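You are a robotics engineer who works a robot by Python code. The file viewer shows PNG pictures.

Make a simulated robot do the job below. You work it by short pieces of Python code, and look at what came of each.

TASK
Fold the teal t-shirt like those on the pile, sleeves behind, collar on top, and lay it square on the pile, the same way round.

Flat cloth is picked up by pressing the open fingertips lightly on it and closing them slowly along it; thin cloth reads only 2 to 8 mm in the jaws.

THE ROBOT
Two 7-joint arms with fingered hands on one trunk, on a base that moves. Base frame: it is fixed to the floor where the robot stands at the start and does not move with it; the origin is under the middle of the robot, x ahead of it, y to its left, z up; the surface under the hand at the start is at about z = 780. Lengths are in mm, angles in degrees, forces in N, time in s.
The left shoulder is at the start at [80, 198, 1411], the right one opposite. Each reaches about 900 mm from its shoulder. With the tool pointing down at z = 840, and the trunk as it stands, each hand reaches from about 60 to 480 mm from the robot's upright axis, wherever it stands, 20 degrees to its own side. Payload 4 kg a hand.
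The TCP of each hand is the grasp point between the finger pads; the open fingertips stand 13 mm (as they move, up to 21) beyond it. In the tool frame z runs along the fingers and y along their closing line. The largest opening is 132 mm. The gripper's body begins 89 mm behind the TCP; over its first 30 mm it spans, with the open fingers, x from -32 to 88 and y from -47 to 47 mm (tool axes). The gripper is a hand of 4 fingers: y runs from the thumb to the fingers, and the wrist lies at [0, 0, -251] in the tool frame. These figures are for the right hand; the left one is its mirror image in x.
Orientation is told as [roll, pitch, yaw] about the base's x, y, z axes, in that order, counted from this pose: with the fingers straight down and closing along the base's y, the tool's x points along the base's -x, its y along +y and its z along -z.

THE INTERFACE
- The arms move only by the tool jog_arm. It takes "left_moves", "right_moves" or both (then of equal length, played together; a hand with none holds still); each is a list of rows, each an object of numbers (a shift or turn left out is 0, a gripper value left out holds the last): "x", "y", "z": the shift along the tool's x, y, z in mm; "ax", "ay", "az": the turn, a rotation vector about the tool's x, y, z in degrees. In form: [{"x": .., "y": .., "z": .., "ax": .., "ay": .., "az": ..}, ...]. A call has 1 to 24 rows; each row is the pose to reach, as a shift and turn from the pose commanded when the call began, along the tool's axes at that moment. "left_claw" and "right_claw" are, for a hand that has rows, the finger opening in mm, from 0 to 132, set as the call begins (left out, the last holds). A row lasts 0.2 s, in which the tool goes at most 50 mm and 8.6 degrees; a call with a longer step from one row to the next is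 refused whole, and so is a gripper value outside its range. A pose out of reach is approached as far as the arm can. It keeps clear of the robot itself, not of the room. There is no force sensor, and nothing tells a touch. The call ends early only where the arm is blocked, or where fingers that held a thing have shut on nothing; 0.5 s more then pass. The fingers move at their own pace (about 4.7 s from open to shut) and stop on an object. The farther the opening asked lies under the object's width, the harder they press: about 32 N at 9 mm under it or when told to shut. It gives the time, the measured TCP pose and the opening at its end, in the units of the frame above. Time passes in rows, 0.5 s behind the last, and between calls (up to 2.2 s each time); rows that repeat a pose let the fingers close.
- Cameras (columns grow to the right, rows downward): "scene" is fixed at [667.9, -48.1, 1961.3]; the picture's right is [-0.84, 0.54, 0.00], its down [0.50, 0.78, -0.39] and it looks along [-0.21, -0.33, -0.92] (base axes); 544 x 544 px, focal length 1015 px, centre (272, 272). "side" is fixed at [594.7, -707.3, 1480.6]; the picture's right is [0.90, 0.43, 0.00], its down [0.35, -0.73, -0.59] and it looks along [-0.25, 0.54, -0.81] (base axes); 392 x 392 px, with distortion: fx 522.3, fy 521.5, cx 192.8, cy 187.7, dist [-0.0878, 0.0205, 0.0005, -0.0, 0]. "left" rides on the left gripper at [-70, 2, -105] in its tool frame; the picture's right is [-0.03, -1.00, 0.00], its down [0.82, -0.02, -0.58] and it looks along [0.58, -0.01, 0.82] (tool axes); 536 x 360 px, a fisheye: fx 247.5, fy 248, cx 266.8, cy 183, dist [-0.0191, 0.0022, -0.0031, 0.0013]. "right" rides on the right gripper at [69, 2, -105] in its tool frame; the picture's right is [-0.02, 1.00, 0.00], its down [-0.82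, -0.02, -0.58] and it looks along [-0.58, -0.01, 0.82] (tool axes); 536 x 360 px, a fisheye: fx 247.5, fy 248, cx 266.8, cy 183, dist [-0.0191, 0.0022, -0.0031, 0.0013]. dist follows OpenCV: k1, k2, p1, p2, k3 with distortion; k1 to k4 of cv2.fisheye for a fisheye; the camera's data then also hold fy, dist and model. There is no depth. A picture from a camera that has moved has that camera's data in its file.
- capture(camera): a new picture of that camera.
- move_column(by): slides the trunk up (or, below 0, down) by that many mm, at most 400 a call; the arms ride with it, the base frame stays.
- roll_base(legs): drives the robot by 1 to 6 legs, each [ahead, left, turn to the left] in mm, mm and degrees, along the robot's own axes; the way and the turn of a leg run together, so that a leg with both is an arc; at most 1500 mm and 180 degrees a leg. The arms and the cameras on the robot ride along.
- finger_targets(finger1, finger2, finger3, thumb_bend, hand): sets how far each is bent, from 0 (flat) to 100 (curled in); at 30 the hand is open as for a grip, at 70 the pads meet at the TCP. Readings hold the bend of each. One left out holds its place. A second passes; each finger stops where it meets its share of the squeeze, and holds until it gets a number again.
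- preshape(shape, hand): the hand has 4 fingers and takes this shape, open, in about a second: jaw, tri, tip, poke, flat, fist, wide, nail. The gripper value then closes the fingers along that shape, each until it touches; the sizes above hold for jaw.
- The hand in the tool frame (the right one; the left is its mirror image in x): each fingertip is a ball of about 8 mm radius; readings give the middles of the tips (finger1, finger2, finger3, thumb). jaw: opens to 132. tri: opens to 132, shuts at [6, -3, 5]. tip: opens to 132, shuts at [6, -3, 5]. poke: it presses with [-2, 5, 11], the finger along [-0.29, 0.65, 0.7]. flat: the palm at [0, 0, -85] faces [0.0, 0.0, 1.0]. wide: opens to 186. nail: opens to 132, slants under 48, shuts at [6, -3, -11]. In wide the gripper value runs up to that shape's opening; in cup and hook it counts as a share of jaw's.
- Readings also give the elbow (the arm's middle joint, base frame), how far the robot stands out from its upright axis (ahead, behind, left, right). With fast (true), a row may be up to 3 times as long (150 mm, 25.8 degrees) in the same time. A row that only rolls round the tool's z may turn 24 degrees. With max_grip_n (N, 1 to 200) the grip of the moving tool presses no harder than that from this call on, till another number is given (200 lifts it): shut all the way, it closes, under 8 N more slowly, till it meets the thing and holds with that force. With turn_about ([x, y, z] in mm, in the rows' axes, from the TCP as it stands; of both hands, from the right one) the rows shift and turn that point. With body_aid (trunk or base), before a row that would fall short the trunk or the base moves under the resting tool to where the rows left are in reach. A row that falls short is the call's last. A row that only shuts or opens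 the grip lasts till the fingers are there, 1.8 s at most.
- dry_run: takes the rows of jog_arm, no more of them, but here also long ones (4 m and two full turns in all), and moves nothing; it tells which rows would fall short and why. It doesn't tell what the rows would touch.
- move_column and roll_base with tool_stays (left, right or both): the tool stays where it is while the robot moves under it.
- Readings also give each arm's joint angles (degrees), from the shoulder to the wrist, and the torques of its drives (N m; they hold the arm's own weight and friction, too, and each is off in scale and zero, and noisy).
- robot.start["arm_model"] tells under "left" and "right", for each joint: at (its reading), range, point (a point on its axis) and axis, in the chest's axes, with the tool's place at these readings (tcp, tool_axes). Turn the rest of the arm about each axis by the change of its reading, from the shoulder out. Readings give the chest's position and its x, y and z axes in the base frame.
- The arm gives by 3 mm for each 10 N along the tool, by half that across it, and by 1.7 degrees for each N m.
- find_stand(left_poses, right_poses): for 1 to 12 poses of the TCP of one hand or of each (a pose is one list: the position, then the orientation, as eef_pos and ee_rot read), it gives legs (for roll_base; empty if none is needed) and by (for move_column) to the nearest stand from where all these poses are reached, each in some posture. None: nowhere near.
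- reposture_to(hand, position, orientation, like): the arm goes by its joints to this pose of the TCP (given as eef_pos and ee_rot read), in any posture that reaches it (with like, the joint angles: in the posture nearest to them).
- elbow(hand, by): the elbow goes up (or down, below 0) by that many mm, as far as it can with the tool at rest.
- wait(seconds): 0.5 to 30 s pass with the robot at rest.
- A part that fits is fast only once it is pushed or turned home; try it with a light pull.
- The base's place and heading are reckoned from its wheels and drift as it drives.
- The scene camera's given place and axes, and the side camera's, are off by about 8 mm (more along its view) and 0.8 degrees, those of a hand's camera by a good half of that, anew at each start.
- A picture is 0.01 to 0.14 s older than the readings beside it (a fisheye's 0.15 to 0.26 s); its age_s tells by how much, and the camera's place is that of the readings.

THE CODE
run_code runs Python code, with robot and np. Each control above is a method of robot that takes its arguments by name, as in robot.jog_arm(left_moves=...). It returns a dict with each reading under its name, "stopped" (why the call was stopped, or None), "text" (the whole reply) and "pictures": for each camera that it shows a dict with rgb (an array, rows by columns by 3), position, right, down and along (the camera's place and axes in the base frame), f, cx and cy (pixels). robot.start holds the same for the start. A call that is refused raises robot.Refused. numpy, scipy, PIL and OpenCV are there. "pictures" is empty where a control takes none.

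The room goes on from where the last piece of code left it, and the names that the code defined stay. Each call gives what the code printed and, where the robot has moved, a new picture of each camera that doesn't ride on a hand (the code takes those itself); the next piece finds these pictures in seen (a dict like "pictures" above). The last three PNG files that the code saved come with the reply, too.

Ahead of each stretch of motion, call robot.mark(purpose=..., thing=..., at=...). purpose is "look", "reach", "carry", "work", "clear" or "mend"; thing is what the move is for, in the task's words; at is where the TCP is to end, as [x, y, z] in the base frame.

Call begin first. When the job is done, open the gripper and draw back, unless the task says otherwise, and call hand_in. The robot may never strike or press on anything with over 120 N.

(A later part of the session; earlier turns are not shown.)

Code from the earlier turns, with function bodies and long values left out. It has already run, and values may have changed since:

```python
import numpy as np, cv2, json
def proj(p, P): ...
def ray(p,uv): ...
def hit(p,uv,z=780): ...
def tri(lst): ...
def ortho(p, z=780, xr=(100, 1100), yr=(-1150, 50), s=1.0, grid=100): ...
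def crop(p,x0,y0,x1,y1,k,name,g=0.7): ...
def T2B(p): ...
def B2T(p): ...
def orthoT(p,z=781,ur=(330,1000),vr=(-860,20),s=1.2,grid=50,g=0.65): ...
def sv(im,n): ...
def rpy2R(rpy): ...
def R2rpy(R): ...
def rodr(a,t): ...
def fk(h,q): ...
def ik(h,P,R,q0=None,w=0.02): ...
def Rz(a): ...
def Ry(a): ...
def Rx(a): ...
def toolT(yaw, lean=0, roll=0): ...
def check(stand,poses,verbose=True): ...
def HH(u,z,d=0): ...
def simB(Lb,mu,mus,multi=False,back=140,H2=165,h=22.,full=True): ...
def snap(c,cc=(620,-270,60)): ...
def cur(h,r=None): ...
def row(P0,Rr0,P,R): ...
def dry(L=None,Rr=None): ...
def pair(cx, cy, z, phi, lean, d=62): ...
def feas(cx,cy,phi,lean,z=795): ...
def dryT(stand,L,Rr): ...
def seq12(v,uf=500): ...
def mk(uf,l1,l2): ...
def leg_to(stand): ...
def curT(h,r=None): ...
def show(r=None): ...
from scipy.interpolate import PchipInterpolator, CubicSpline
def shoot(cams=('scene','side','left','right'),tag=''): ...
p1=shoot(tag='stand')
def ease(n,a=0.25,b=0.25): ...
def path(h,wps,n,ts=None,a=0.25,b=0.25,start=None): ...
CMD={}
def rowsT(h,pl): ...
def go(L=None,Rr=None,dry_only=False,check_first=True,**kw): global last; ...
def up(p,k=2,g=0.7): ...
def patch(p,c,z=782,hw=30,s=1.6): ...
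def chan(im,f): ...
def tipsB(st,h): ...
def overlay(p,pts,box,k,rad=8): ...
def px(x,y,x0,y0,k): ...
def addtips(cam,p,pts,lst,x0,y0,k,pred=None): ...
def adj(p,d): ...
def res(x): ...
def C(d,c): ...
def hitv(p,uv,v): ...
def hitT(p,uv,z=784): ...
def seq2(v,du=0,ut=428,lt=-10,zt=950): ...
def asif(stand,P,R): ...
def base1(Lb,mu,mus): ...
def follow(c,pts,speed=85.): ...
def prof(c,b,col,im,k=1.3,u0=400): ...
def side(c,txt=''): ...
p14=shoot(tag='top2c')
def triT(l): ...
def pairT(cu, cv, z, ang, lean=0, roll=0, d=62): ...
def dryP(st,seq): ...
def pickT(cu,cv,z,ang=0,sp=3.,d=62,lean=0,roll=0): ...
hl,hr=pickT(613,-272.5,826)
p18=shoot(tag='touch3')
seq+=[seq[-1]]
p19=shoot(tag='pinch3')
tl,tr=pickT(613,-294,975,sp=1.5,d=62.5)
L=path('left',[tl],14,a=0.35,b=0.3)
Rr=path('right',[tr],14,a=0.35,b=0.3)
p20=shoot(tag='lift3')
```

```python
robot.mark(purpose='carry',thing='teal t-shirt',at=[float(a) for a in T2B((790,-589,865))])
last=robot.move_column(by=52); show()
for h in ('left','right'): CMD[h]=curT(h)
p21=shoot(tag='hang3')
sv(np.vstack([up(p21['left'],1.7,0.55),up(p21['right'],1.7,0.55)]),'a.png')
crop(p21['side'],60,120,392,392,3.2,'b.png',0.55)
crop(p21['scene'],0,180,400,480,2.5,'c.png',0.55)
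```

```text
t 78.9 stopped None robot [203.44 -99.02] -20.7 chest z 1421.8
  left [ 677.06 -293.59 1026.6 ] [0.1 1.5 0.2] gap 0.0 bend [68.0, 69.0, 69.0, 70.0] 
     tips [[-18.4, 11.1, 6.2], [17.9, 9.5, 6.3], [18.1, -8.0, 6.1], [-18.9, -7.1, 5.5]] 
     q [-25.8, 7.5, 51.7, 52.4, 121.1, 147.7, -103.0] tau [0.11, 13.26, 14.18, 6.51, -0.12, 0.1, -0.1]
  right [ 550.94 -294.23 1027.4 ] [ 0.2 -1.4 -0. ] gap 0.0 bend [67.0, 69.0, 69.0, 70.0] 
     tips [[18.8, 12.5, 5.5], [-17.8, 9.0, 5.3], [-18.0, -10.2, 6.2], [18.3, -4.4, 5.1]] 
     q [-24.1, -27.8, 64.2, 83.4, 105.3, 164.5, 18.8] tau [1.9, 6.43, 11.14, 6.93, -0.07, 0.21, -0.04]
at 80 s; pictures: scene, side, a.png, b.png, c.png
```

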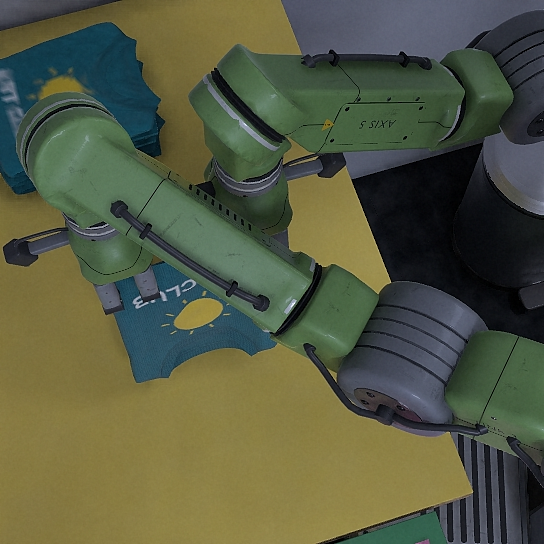

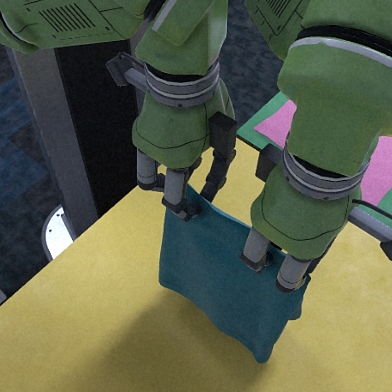

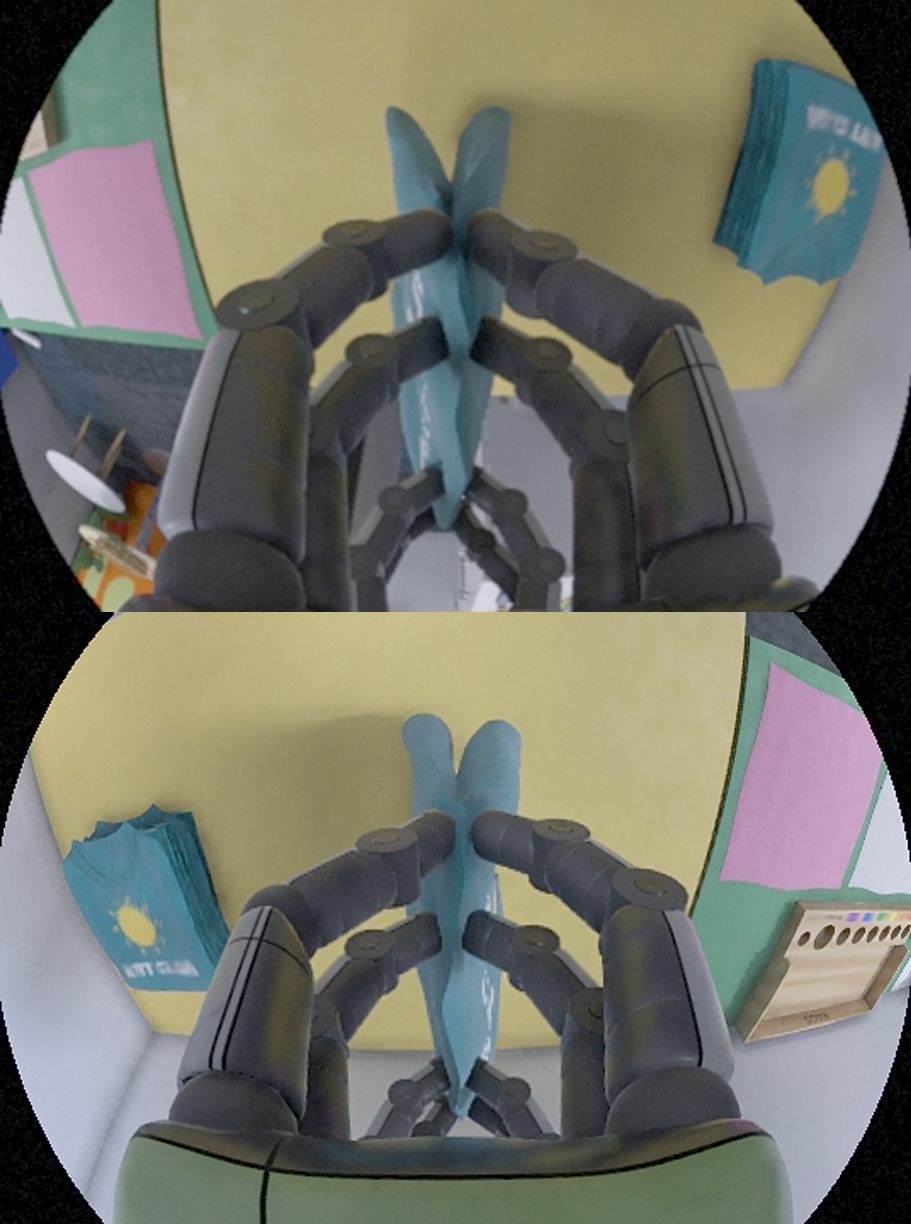

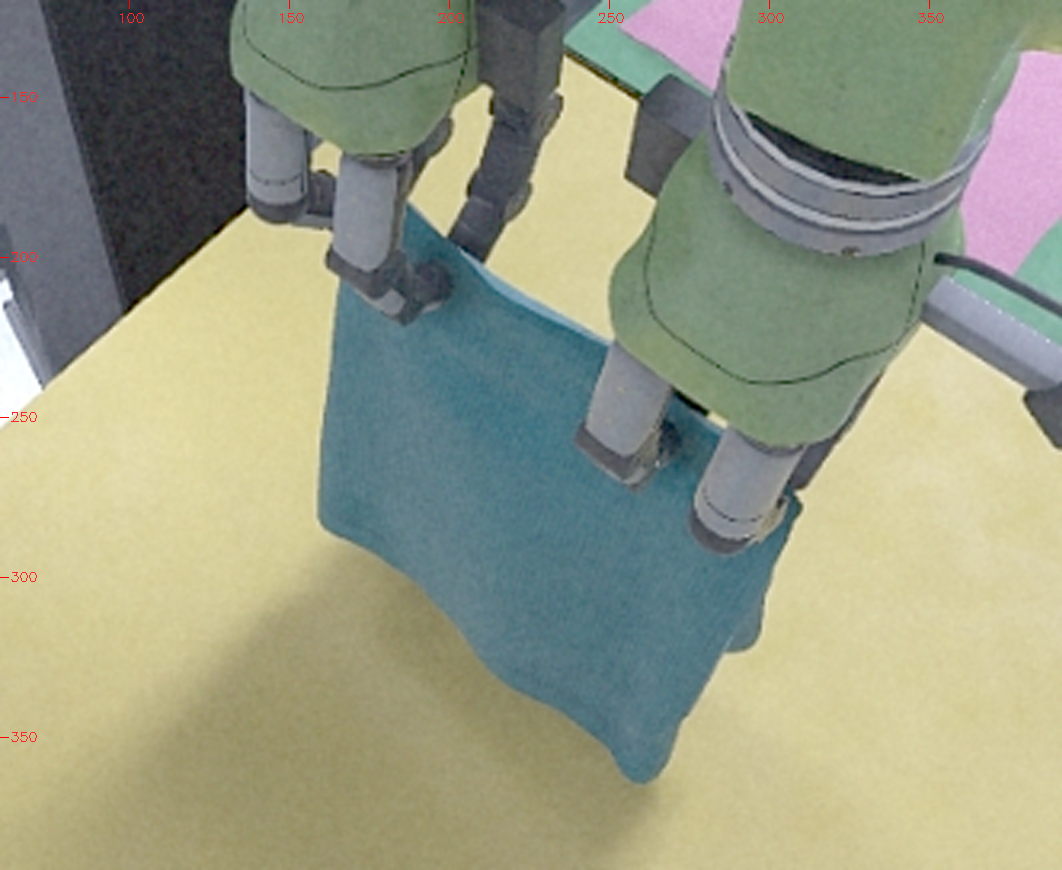

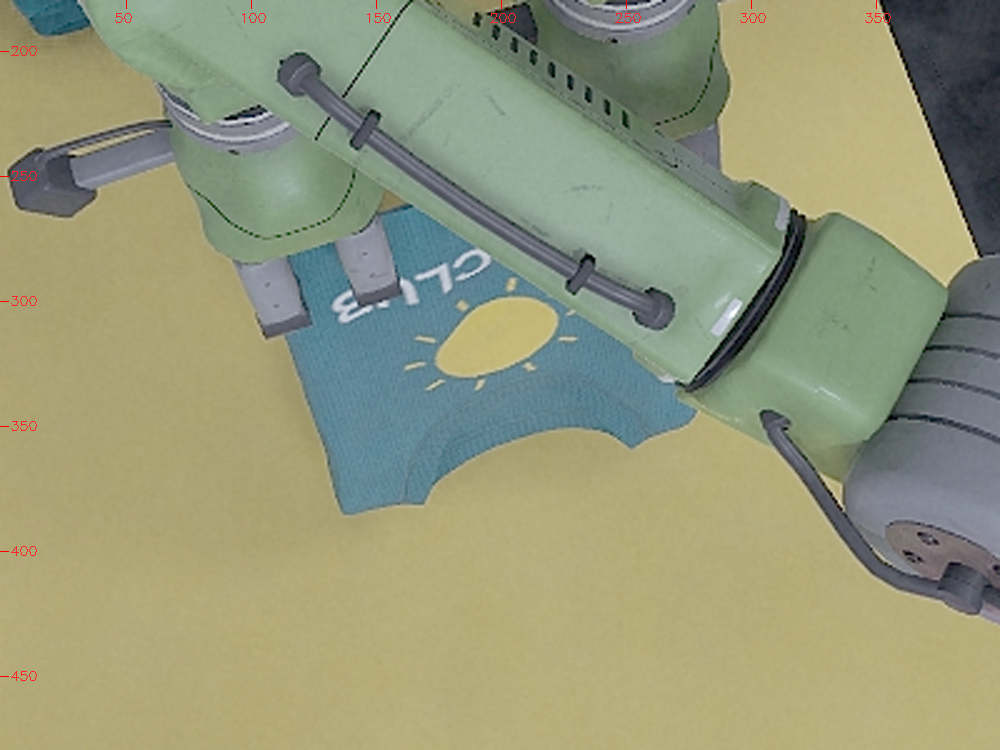

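```python
pb=C(p21,'side')
print('hem corners',hitv(pb,(60+320/3.2,120+525/3.2),-335),hitv(pb,(60+645/3.2,120+783/3.2),-335))
ps=C(p21,'scene'); print('collar',[hitv(ps,uv,-255) for uv in ((137.5,385),(169,381.5),(253,359),(278,349))])
def base_clear(st,pt):
    l=Rz(-st[2])[:2,:2]@(np.array(pt,float)-st[:2]); dx=max(l[0]-115,-150-l[0],0); dy=max(abs(l[1])-118,0); return np.hypot(dx,dy)-110
ANG=92.5; VC=-651
def evalS(st):
    Rs=Rz(st[2]); o=np.array([st[0],st[1],1422.]); out={}
    for nm,pp in (('start',pickT(520,VC-7,1022,ANG,1.5)),('end',pickT(796,VC+5,872,ANG,1.5,lean=8,roll=-5))):
        for h,(P,R) in zip(('left','right'),pp):
            q0=np.array(last[h+'_joint angles'],float); q0[6]+=(60 if h=='left' else -90)
            q,e=ik(h,Rs.T@(P-o),Rs.T@R,q0); out[nm+h]=(q,e)
    binc=min(base_clear(st,(-90,-590))-118,base_clear(st,(-58,-413)),base_clear(st,(-58,-470)))
    col=366-max((np.array(st[:2])+Rs[:2,:2]@[-95,y])[0] for y in(-130,130))
    print(st,'bin',round(binc),'col',round(col),'| start R',np.round(out['startright'][0][:4]),round(out['startright'][1]),'L',np.round(out['startleft'][0][:4]),round(out['startleft'][1]),'| end R',np.round(out['endright'][0][:4]),round(out['endright'][1]),'L',np.round(out['endleft'][0][:4]),round(out['endleft'][1]))
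for st in [(290,-385,-22),(300,-350,-25),(315,-335,-28),(325,-315,-30),(335,-305,-33),(310,-330,-32),(320,-340,-22),(330,-330,-25)]: evalS(st)
```

```text
hem corners [ 537.58 -335.    845.35] [ 703.27 -335.    845.86]
collar [array([ 703.18, -255.  ,  802.32]), array([ 666.64, -255.  ,  778.9 ]), array([ 560.16, -255.  ,  765.23]), array([ 527.72, -255.  ,  774.09])]
(290, -385, -22) bin 20 col 115 | start R [  7. -49.  74.  91.] 0 L [-55. -18.  59.  78.] 0 | end R [-12.  41.   7.  31.] 0 L [-18.  22.  22.  43.] 0
(300, -350, -25) bin 55 col 97 | start R [ 10. -45.  75.  85.] 0 L [-56. -11.  54.  76.] 0 | end R [-11.  47.   2.  28.] 0 L [-18.  24.  21.  42.] 0
(315, -335, -28) bin 80 col 74 | start R [ 10. -44.  76.  83.] 0 L [-56. -10.  53.  76.] 0 | end R [-13.  47.   2.  28.] 0 L [-18.  20.  23.  45.] 0
(325, -315, -30) bin 97 col 58 | start R [ 12. -42.  76.  80.] 0 L [-56.  -6.  49.  75.] 0 | end R [-13.  50.  -0.  26.] 0 L [-18.  20.  23.  45.] 0
(335, -305, -33) bin 112 col 40 | start R [ 10. -40.  76.  78.] 0 L [-56.  -6.  49.  75.] 0 | end R [-15.  55.  -5.  23.] 0 L [-17.  17.  25.  47.] 0
(310, -330, -32) bin 79 col 68 | start R [  5. -39.  75.  79.] 0 L [-53. -12.  54.  77.] 0 | end R [-17.  62. -12.  19.] 6 L [-14.  18.  24.  47.] 0
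(320, -340, -22) bin 72 col 85 | start R [ 19. -50.  76.  89.] 0 L [-61.  -6.  50.  75.] 0 | end R [-7. 32. 14. 37.] 0 L [-24.  25.  20.  41.] 0
(330, -330, -25) bin 91 col 67 | start R [ 17. -49.  76.  87.] 0 L [-60.  -6.  50.  75.] 0 | end R [-9. 34. 13. 36.] 0 L [-22.  22.  22.  44.] 0
at 80 s; pictures: none, as the robot has not moved
```

```python
print('hem far',triT([(pb,(261.6,364.5)),(C(p21,'left'),(288,63))]),'hem near',triT([(pb,(160,284)),(C(p21,'right'),(247,60))]),'shoulder far',triT([(ps,(137.5,385)),(C(p21,'left'),(229.4,63))]))
S3=(320,-330,-27); S3a=(266,-332,-27); evalS(S3)
print('bin at waypoint',min(base_clear(S3a,(-90,-590))-118,base_clear(S3a,(-58,-413)),base_clear(S3a,(-58,-470))))
here=(203.44,-99.02,-20.7)
cl=Rz(-S3[2])[:2,:2]@(np.array([572,-656.])-S3[:2]); c1=np.array(here[:2])+Rz(here[2])[:2,:2]@cl; a1=ANG-S3[2]+here[2]; print(cl,c1,a1)
c0=(CMD['left'][0]+CMD['right'][0])/2; d0=np.linalg.norm(CMD['left'][0]-CMD['right'][0])/2; print(c0,d0)
s=ease(22,0.3,0.35)
seq=[pickT(c0[0]+(c1[0]-c0[0])*t+25*np.sin(np.pi*t)*0,c0[1]+(c1[1]-c0[1])*t,c0[2]+(1022-c0[2])*t,a1*t,1.5,d=d0) for t in s]
Lc,Rc=[a[0] for a in seq],[a[1] for a in seq]
go(Lc,Rc,dry_only=True)
for du,dv in ((-30,0),(0,-35),(-25,25)):
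    e=pickT(c1[0]+du,c1[1]+dv,1022,a1,1.5,d=d0); print(du,dv,robot.dry_run(left_moves=rowsT('left',Lc+[e[0]]),right_moves=rowsT('right',Rc+[e[1]]))['text'][:140].split('\n')[0])
lay=[pickT(572,-656,1022,ANG,1.5),pickT(620,-654,1005,ANG,1.5),pickT(700,-650,935,ANG,1.5,lean=4,roll=-3),pickT(788,-646,872,ANG,1.5,lean=10,roll=-5),pickT(803,-646,882,ANG,1.5,lean=6,roll=-5)]
pre=[(asif(here,*a[0]),asif(here,*a[1])) for a in seq[3::4]]
t=dry([p[0] for p in pre]+[asif(S3,*a[0]) for a in lay],[p[1] for p in pre]+[asif(S3,*a[1]) for a in lay]); print(t[:300])
```

```text
hem far (array([ 697.28, -317.23,  790.64]), array([0.9, 0.9])) hem near (array([ 524.87, -319.89,  804.6 ]), array([2.8, 2.8])) shoulder far (array([ 701.68, -245.35,  832.81]), array([0.4, 0.4]))
(320, -330, -27) bin 86 col 72 | start R [ 13. -45.  76.  84.] 0 L [-58.  -8.  51.  76.] 0 | end R [-11.  42.   6.  31.] 0 L [-20.  21.  22.  44.] 0
bin at waypoint 33.66880212520769
[ 372.53 -176.06] [ 489.69 -395.4 ] 98.8
[ 614.   -293.91 1027.  ] 63.06268706612494
DRY: every row is in reach
left fingertips at the last pose, as now bent (base frame): [[370.0, -426.0, 1016.0], [368.0, -462.0, 1017.0], [385.0, -464.0, 1017.0], [388.0, -427.0, 1017.0]]
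right fingertips at the last pose, as now bent (base frame): [[351.0, -586.0, 1017.0], [358.0, -550.0, 1017.0], [377.0, -552.0, 1017.0], [369.0, -588.0, 1017.0]]
-30 0 right hand would fall short: row 23 (row 23: the arm would meet the robot's body; short by 28.0 mm and 0.0 degrees; no clear posture reaches
0 -35 right hand would fall short: row 23 (row 23: the arm would meet the robot's body; short by 34.0 mm and 0.0 degrees; another posture of the a
-25 25 every row is in reach
every row is in reach
left fingertips at the last pose, as now bent (base frame): [[599.0, -452.0, 876.0], [598.0, -487.0, 880.0], [614.0, -489.0, 878.0], [617.0, -453.0, 875.0]]
right fingertips at the last pose, as now bent (base frame): [[580.0, -610.0, 880.0], [588.0, -575.0, 877.0], [607.0, -57
at 81 s; pictures: scene, side
```

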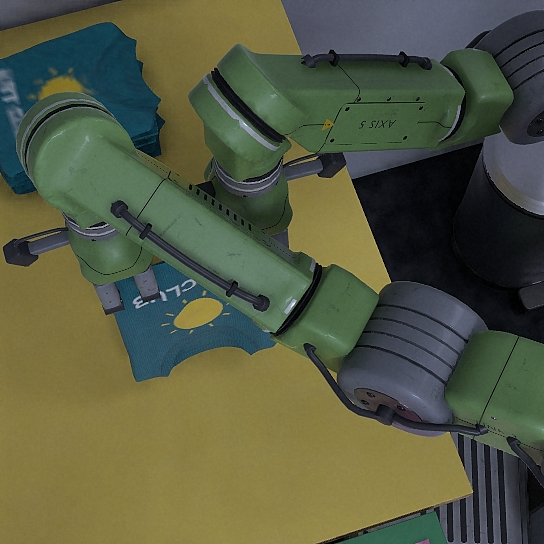

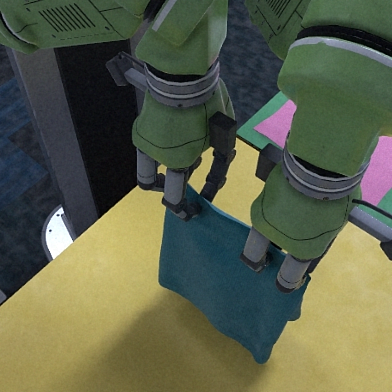

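```python
pr=C(p14,'right'); pl=C(p14,'left')
print('pedal',triT([(pr,(714/1.7,(728-612)/1.7)),(pl,(209/1.7,228/1.7))]),'lid',triT([(pr,(786/1.7,(687-612)/1.7)),(pl,(180/1.7,340/1.7))]))
im=np.hstack([orthoT(pr,z=20,ur=(-300,400),vr=(-850,-150),s=0.9,grid=100,g=0.4),orthoT(C(p1,'scene'),z=20,ur=(-300,400),vr=(-850,-150),s=0.9,grid=100,g=0.4)])
S3=(318,-338,-29); S3a=(270,-340,-29)
def outline(st):
    pts=[]
    for (cx,cy),a0 in (((115,118),0),((-150,118),90),((-150,-118),180),((115,-118),270)):
        pts+=[(cx+110*np.cos(np.radians(a)),cy+110*np.sin(np.radians(a))) for a in np.linspace(a0,a0+90,8)]
    return np.array(pts)@Rz(st[2])[:2,:2].T+st[:2]
for st,col in ((S3,(255,0,0)),(S3a,(255,255,0))):
    o=outline(st)
    for off in (0,630): cv2.polylines(im,[np.c_[(-150-o[:,1])*0.9+off,(400-o[:,0])*0.9].astype(np.int32)],True,col,1)
sv(im,'a.png')
im=orthoT(pl,z=225,ur=(-250,450),vr=(-450,250),s=1,grid=100,g=0.5); o=outline((148,-97.6,-20.7)); cv2.polylines(im,[np.c_[(250-o[:,1]),(450-o[:,0])].astype(np.int32)],True,(255,0,0),1); sv(im,'b.png')
cl=Rz(-S3[2])[:2,:2]@(np.array([584,-655.5])-S3[:2]); c1=np.array(here[:2])+Rz(here[2])[:2,:2]@cl; a1=ANG-S3[2]+here[2]; print(cl,c1,a1)
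seq=[pickT(c0[0]+(c1[0]-c0[0])*t,c0[1]+(c1[1]-c0[1])*t,c0[2]+(1022-c0[2])*t,a1*t,1.5,d=d0) for t in s]
Lc,Rc=[a[0] for a in seq],[a[1] for a in seq]
for du,dv in ((0,0),(-30,0),(0,-25),(-25,25),(0,30)):
    e=pickT(c1[0]+du,c1[1]+dv,1022,a1,1.5,d=d0); print(du,dv,robot.dry_run(left_moves=rowsT('left',Lc+[e[0]]),right_moves=rowsT('right',Rc+[e[1]]))['text'][:140].split('\n')[0])
lay[0]=pickT(584,-655.5,1022,ANG,1.5); pre=[(asif(here,*a[0]),asif(here,*a[1])) for a in seq[3::4]]
print(dry([p[0] for p in pre]+[asif(S3,*a[0]) for a in lay],[p[1] for p in pre]+[asif(S3,*a[1]) for a in lay])[:200].split('\n')[0])
```

```text
pedal (array([-103.76, -436.59,   38.25]), array([0.9, 0.9])) lid (array([-104.07, -580.71,  344.47]), array([4.1, 4.1]))
[ 386.58 -148.73] [ 512.49 -374.8 ] 100.8
0 0 every row is in reach
-30 0 every row is in reach
0 -25 every row is in reach
-25 25 every row is in reach
0 30 every row is in reach
every row is in reach
at 81 s; pictures: scene, side, a.png, b.png
```

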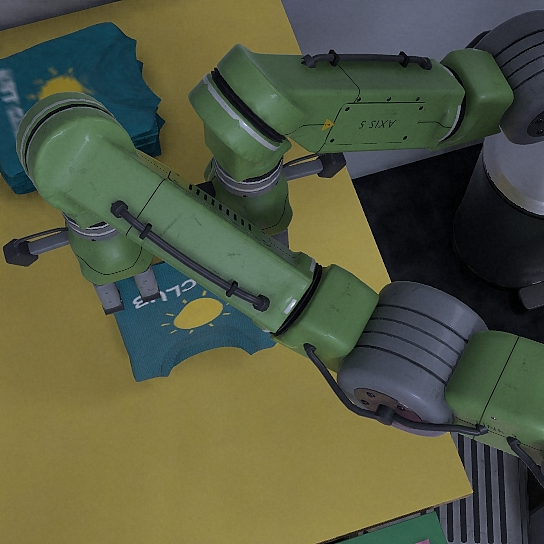

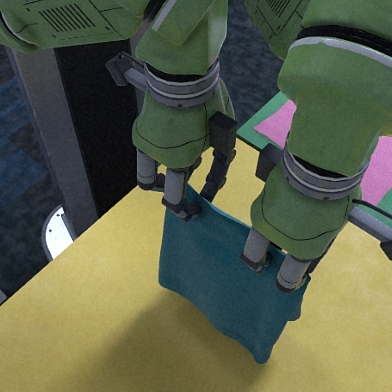

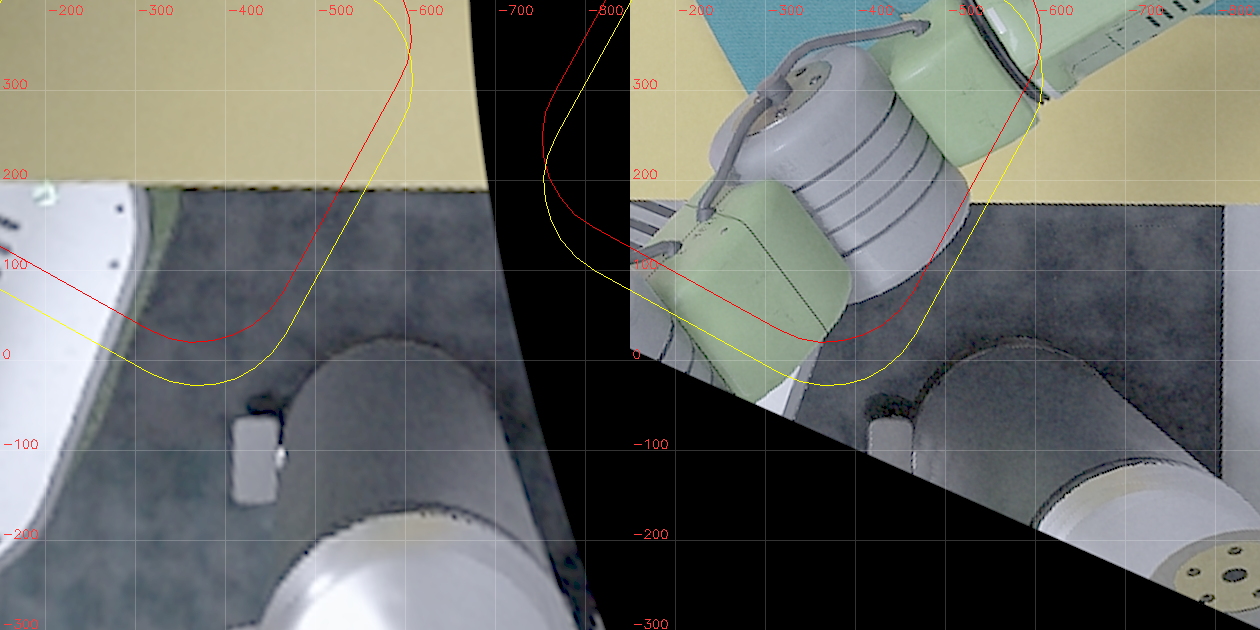

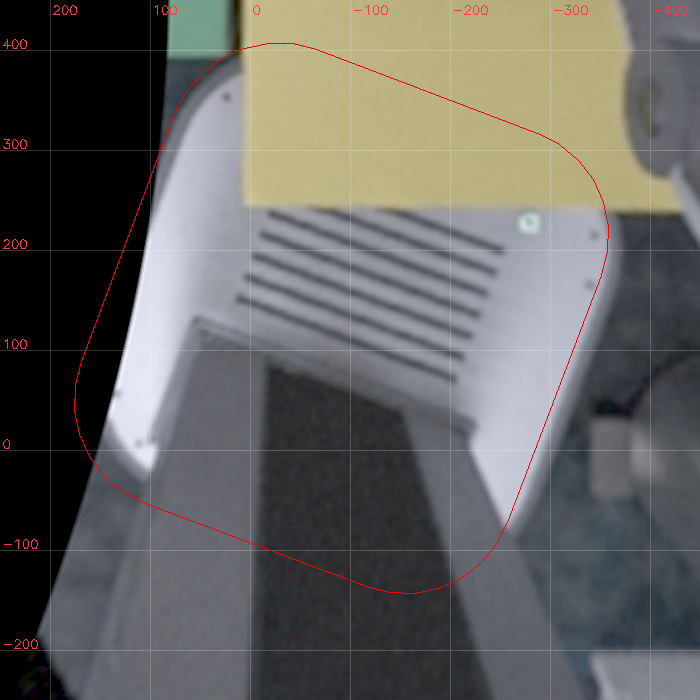

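```python
S3=(328,-336,-32); S3a=(288,-337,-32)
cl=Rz(-S3[2])[:2,:2]@(np.array([576,-656.])-S3[:2]); c1=np.array(here[:2])+Rz(here[2])[:2,:2]@cl; a1=ANG-S3[2]+here[2]; print(cl,c1,a1)
s=ease(22,0.3,0.35)
seq=[pickT(c0[0]+(c1[0]-c0[0])*t,c0[1]+(c1[1]-c0[1])*t,c0[2]+(1024-c0[2])*t,a1*t,1.5,d=d0) for t in s]
Lc,Rc=[a[0] for a in seq],[a[1] for a in seq]
good=True
for du,dv in ((0,0),(-25,0),(0,-25),(0,25)):
    e=pickT(c1[0]+du,c1[1]+dv,1024,a1,1.5,d=d0); t=robot.dry_run(left_moves=rowsT('left',Lc+[e[0]]),right_moves=rowsT('right',Rc+[e[1]]))['text'][:140].split('\n')[0]; print(du,dv,t); good&=t.startswith('every')
lay[0]=pickT(576,-656,1024,ANG,1.5); pre=[(asif(here,*a[0]),asif(here,*a[1])) for a in seq[3::4]]
t=dry([p[0] for p in pre]+[asif(S3,*a[0]) for a in lay],[p[1] for p in pre]+[asif(S3,*a[1]) for a in lay])[:250].split('\n')[0]; print(t); good&=t.startswith('every')
if good:
    robot.mark(purpose='carry',thing='teal t-shirt',at=[float(a) for a in T2B((786,-584,870))])
    ok=go(Lc,Rc,check_first=False); show()
    p22=shoot(tag='turned')
    sv(np.vstack([up(p22['left'],1.7,0.55),up(p22['right'],1.7,0.55)]),'a.png')
```

```text
[ 379.89 -139.96] [ 509.34 -364.22] 103.8
0 0 every row is in reach
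-25 0 every row is in reach
0 -25 every row is in reach
0 25 every row is in reach
every row is in reach
t 86.8 stopped None robot [203.44 -99.02] -20.7 chest z 1426.3
  left [ 493.89 -303.4  1024.6 ] [  0.    1.5 103.7] gap 0.0 bend [68.0, 70.0, 69.0, 70.0] 
     tips [[-18.4, 11.1, 6.2], [17.4, 9.7, 5.1], [18.1, -8.0, 6.1], [-17.2, -6.0, 4.5]] 
     q [-47.3, -13.0, 52.3, 80.6, 105.0, 165.0, 6.5] tau [0.39, 8.98, 12.46, 6.19, -0.03, 0.15, 0.02]
  right [ 523.59 -424.43 1024.6 ] [ -0.1  -1.3 103.7] gap 0.0 bend [67.0, 70.0, 69.0, 70.0] 
     tips [[18.8, 12.5, 5.5], [-18.1, 7.6, 6.2], [-18.0, -10.2, 6.2], [20.8, -4.8, 4.7]] 
     q [-0.5, -41.3, 86.9, 63.9, 125.3, 142.5, -89.2] tau [1.97, 6.81, 11.59, 7.54, -0.05, -0.03, -0.13]
at 88 s; pictures: scene, side, a.png
```

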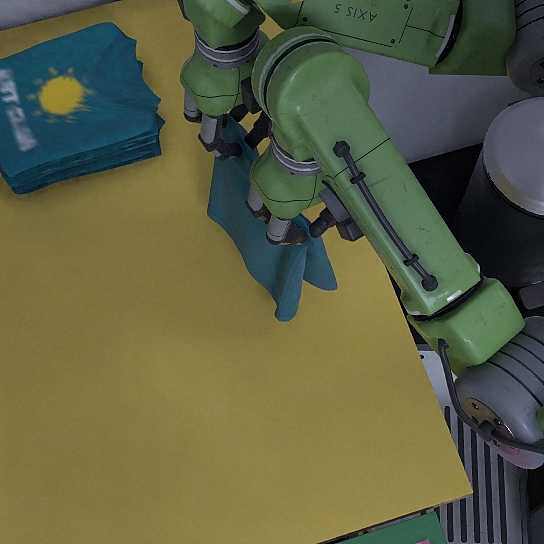

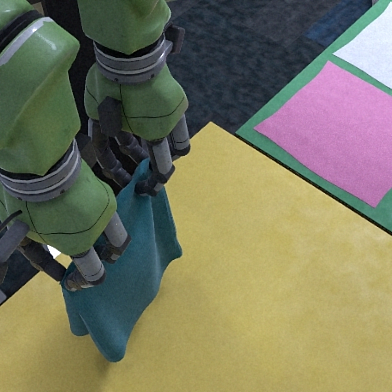

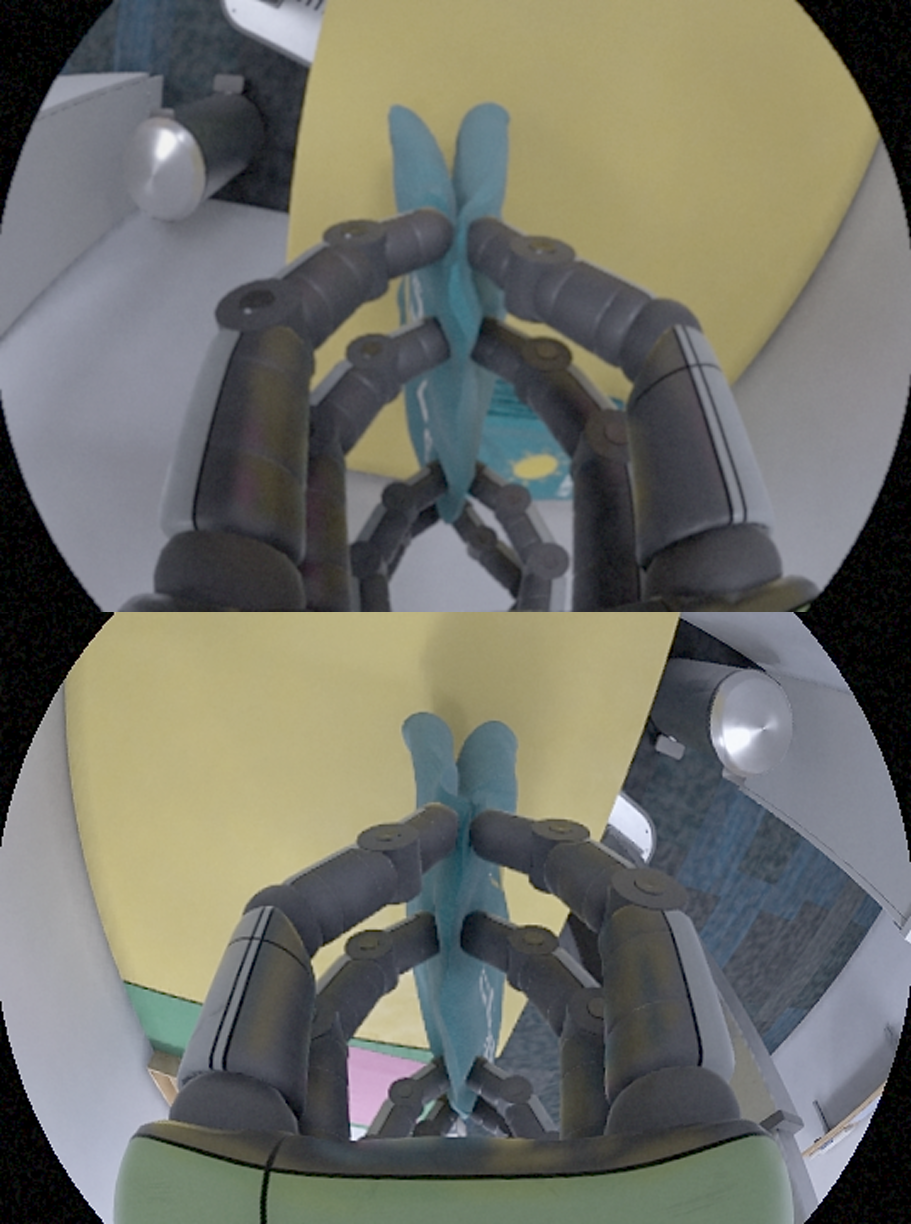

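```python
lg=leg_to((288,-324,-32)); print(lg)
last=robot.roll_base(legs=[lg]); print(last['stopped']); show(); print(last['stands out'])
for h in ('left','right'): CMD[h]=curT(h)
p23=shoot(tag='front')
sv(np.vstack([up(p23['left'],1.7,0.55),up(p23['right'],1.7,0.55)]),'a.png')
crop(p23['scene'],0,0,300,260,3.6,'b.png',0.55)
```

```text
[175.91628678153177, -164.3429195464407, -11.300000000000002]
None
t 93.4 stopped None robot [ 283.75 -328.21] -32.2 chest z 1426.2
  left [ 529.63 -586.26 1024.  ] [-0.   1.4 92.2] gap 0.0 bend [68.0, 69.0, 70.0, 70.0] 
     tips [[-18.4, 11.1, 6.2], [17.4, 9.7, 5.1], [18.1, -8.0, 6.1], [-17.2, -6.0, 4.5]] 
     q [-47.4, -13.0, 52.4, 80.5, 104.9, 165.0, 6.6] tau [-0.02, 8.71, 12.63, 6.64, -0.11, 0.17, 0.03]
  right [ 534.3  -711.21 1023.8 ] [-0.1 -1.4 92.1] gap 0.0 bend [67.0, 70.0, 69.0, 70.0] 
     tips [[18.8, 12.5, 5.5], [-18.1, 7.6, 6.2], [-18.0, -10.2, 6.2], [20.1, -4.4, 5.1]] 
     q [-0.4, -41.3, 86.9, 63.9, 125.3, 142.5, -89.3] tau [2.09, 6.16, 11.89, 7.81, -0.04, 0.11, -0.11]
[480.0, 280.0, 310.0, 280.0]
at 95 s; pictures: scene, side, a.png, b.png
```

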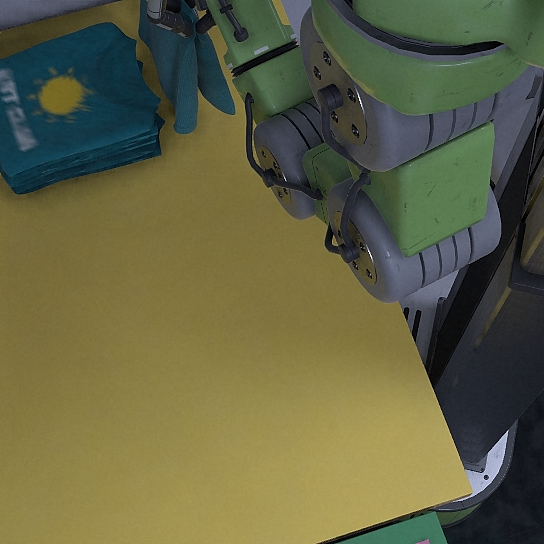

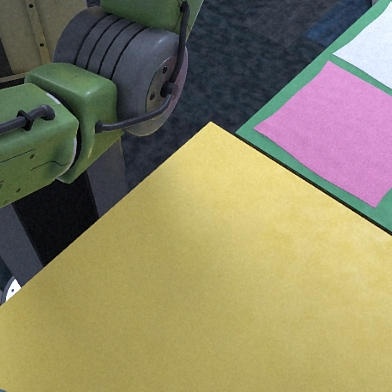

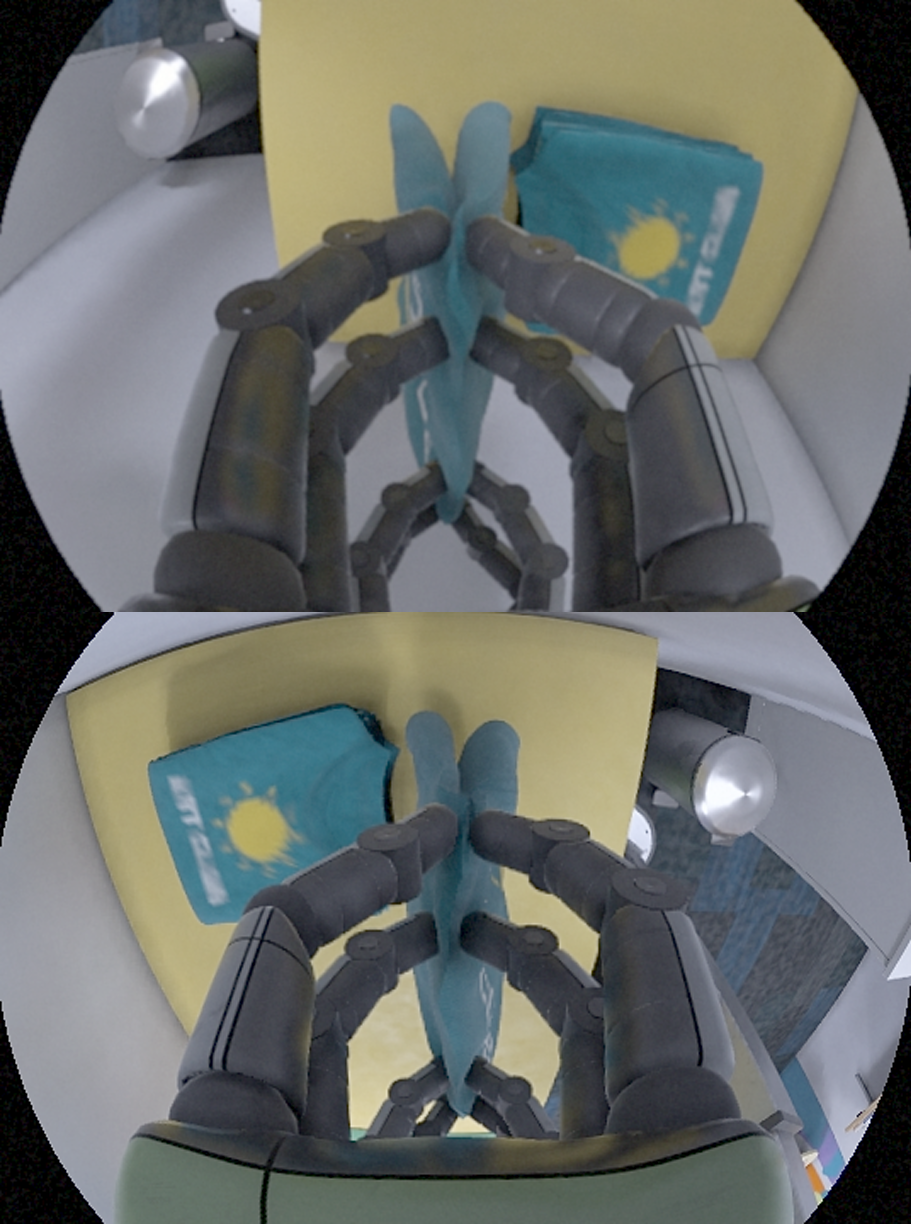

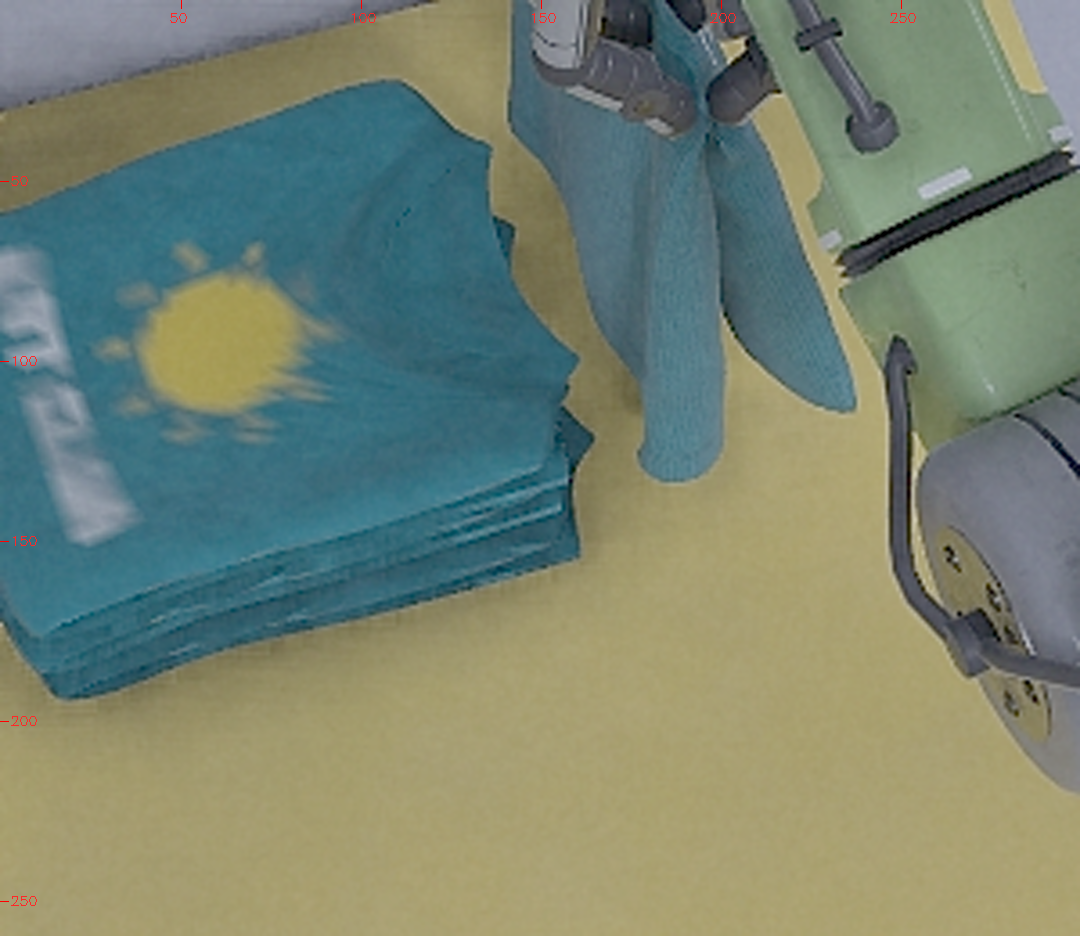

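```python
sv(np.hstack([orthoT(C(p23,h),z=836,ur=(470,840),vr=(-800,-510),s=1.9) for h in ('left','right','scene')]),'a.png')
sv(np.hstack([orthoT(C(p23,h),z=780,ur=(330,1000),vr=(-860,-500),s=1.3) for h in ('left','right','scene')]),'b.png')
sv(overlay(C(p23,'scene'),tipsB(p23['state'],'left'),(130,0,260,70),8),'c.png')
print('sun',triT([(C(p23,'left'),(650/1.7-.2,246/1.7-.2)),(C(p23,'right'),(255/1.7-.2,(830-612)/1.7-.2))]))
```

```text
sun (array([ 697.29, -652.11,  831.86]), array([1.3, 1.3]))
at 95 s; pictures: a.png, b.png, c.png
```

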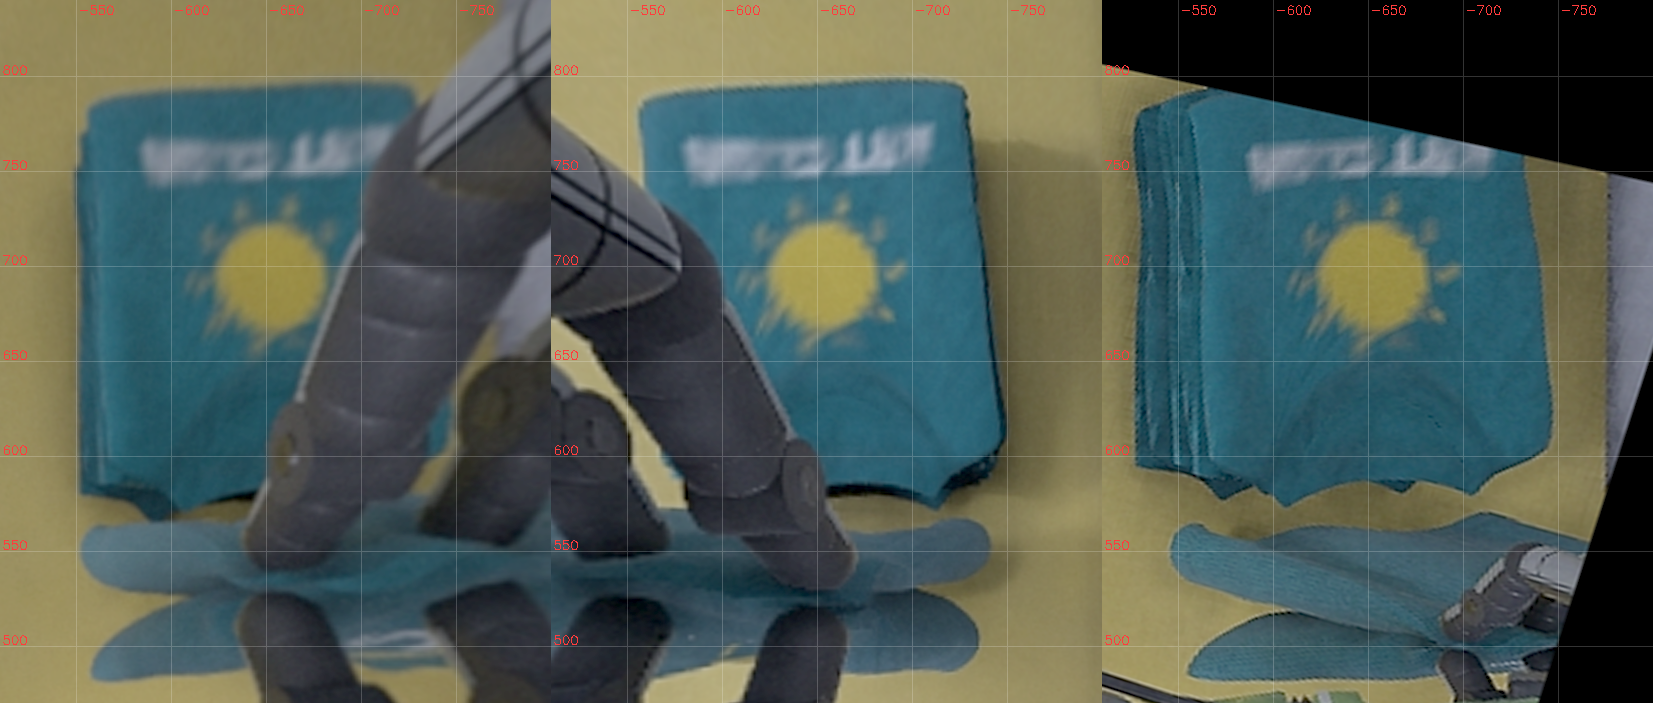

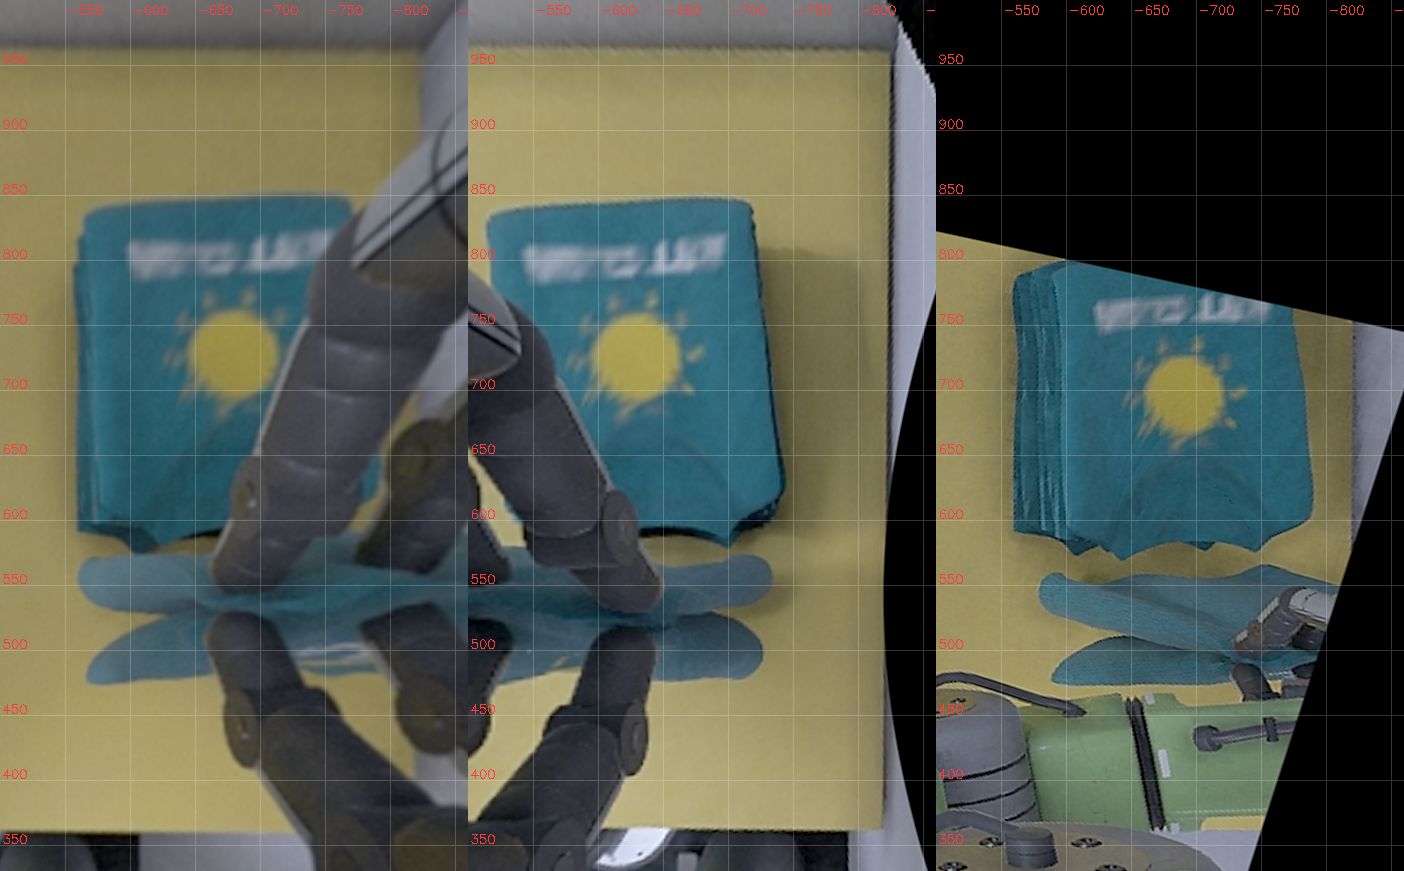

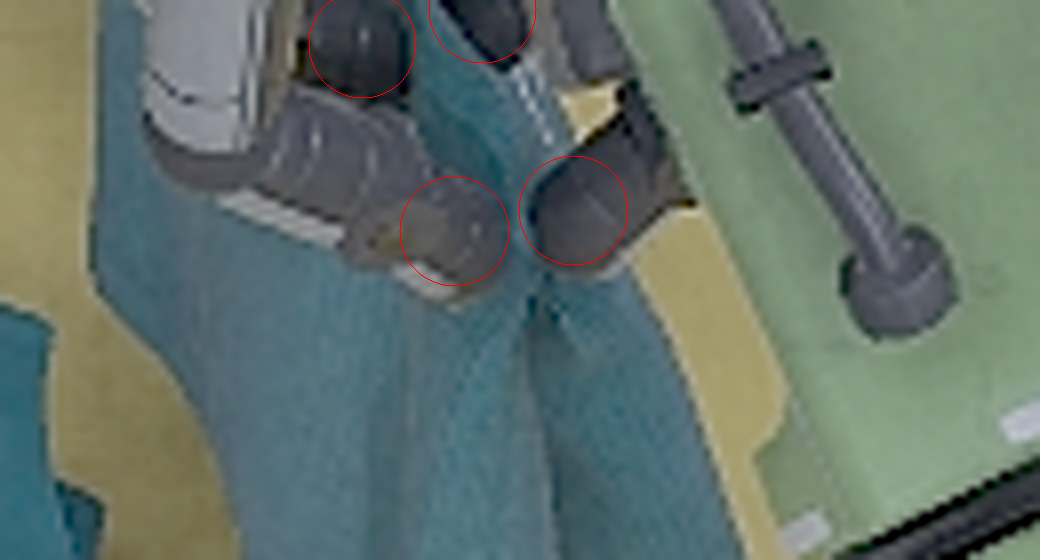

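```python
ANG=93.; axv=lambda u:-657+(u-577)*np.tan(np.radians(3.2))
def interp_pair(keys,n,a=0.25,b=0.25,ts=None):
    K=np.array(keys,float)  # cu,cv,z,ang,lean,roll
    if ts is None:
        d=np.r_[0,np.cumsum(np.linalg.norm(np.diff(K[:,:3],axis=0),axis=1))]; ts=d/d[-1]
    X=PchipInterpolator(ts,K)(np.clip(ease(n,a,b),0,1))
    sq=[pickT(x[0],x[1],x[2],x[3],1.5,d=62.5,lean=x[4],roll=x[5]) for x in X]; return [q[0] for q in sq],[q[1] for q in sq]
c=(CMD['left'][0]+CMD['right'][0])/2; print(c)
L,Rr=interp_pair([(c[0],c[1],c[2],92.15,0,0),(546,-656,1020,92.8,0,-3.5),(566,axv(566)+1,1015,ANG,0,-5)],7,0.4,0.3)
robot.mark(purpose='carry',thing='teal t-shirt',at=[float(a) for a in T2B((780,-583,869))])
ok=go(L,Rr); show()
if ok:
    lg=leg_to((327,-327,-32.2)); print(lg)
    last=robot.roll_base(legs=[lg]); print(last['stopped']); show()
    for h in ('left','right'): CMD[h]=curT(h)
p24=shoot(tag='edge')
sv(np.vstack([up(p24['left'],1.7,0.55),up(p24['right'],1.7,0.55)]),'a.png')
crop(p24['scene'],0,0,300,260,3.6,'b.png',0.55)
```

```text
[ 531.97 -648.73 1023.9 ]
t 96.6 stopped None robot [ 283.68 -327.92] -32.2 chest z 1425.3
  left [ 562.89 -591.95 1015.1 ] [ 0.1  6.6 92.9] gap 0.0 bend [68.0, 69.0, 70.0, 70.0] 
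     tips [[-18.4, 11.1, 6.2], [17.4, 9.7, 5.1], [18.1, -8.0, 6.1], [-17.2, -6.0, 4.5]] 
     q [-42.0, -10.7, 44.4, 87.1, 118.4, 151.7, 14.7] tau [0.45, 9.08, 12.46, 6.47, -0.08, 0.05, 0.02]
  right [ 569.16 -717.1  1015.9 ] [ 0.1  3.4 93.2] gap 0.0 bend [67.0, 70.0, 69.0, 70.0] 
     tips [[18.8, 12.5, 5.5], [-18.1, 7.6, 6.2], [-18.0, -10.2, 6.2], [20.1, -4.4, 5.1]] 
     q [-5.1, -32.9, 81.4, 60.9, 124.6, 137.6, -83.6] tau [2.08, 7.47, 11.5, 7.18, -0.04, -0.17, -0.05]
[36.17275322626925, 23.860858037306464, 0.0]
None
t 98.3 stopped None robot [ 331.44 -328.22] -32.3 chest z 1425.3
  left [ 610.17 -592.39 1014.1 ] [ 0.3  6.6 93. ] gap 0.0 bend [68.0, 69.0, 70.0, 70.0] 
     tips [[-18.4, 11.1, 6.2], [17.4, 9.7, 5.1], [18.1, -8.0, 6.1], [-17.2, -6.0, 4.5]] 
     q [-42.0, -10.6, 44.4, 87.0, 118.4, 151.7, 14.6] tau [-0.38, 8.47, 12.36, 6.78, -0.06, 0.2, 0.03]
  right [ 616.54 -717.51 1014.7 ] [ 0.6  3.6 93.2] gap 0.0 bend [67.0, 70.0, 69.0, 70.0] 
     tips [[18.8, 12.5, 5.5], [-18.1, 7.6, 6.2], [-18.0, -10.2, 6.2], [20.1, -4.4, 5.1]] 
     q [-5.3, -32.7, 81.4, 60.6, 124.2, 137.7, -83.5] tau [2.98, 6.75, 12.28, 8.12, -0.19, 0.02, -0.12]
at 99 s; pictures: scene, side, a.png, b.png
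```

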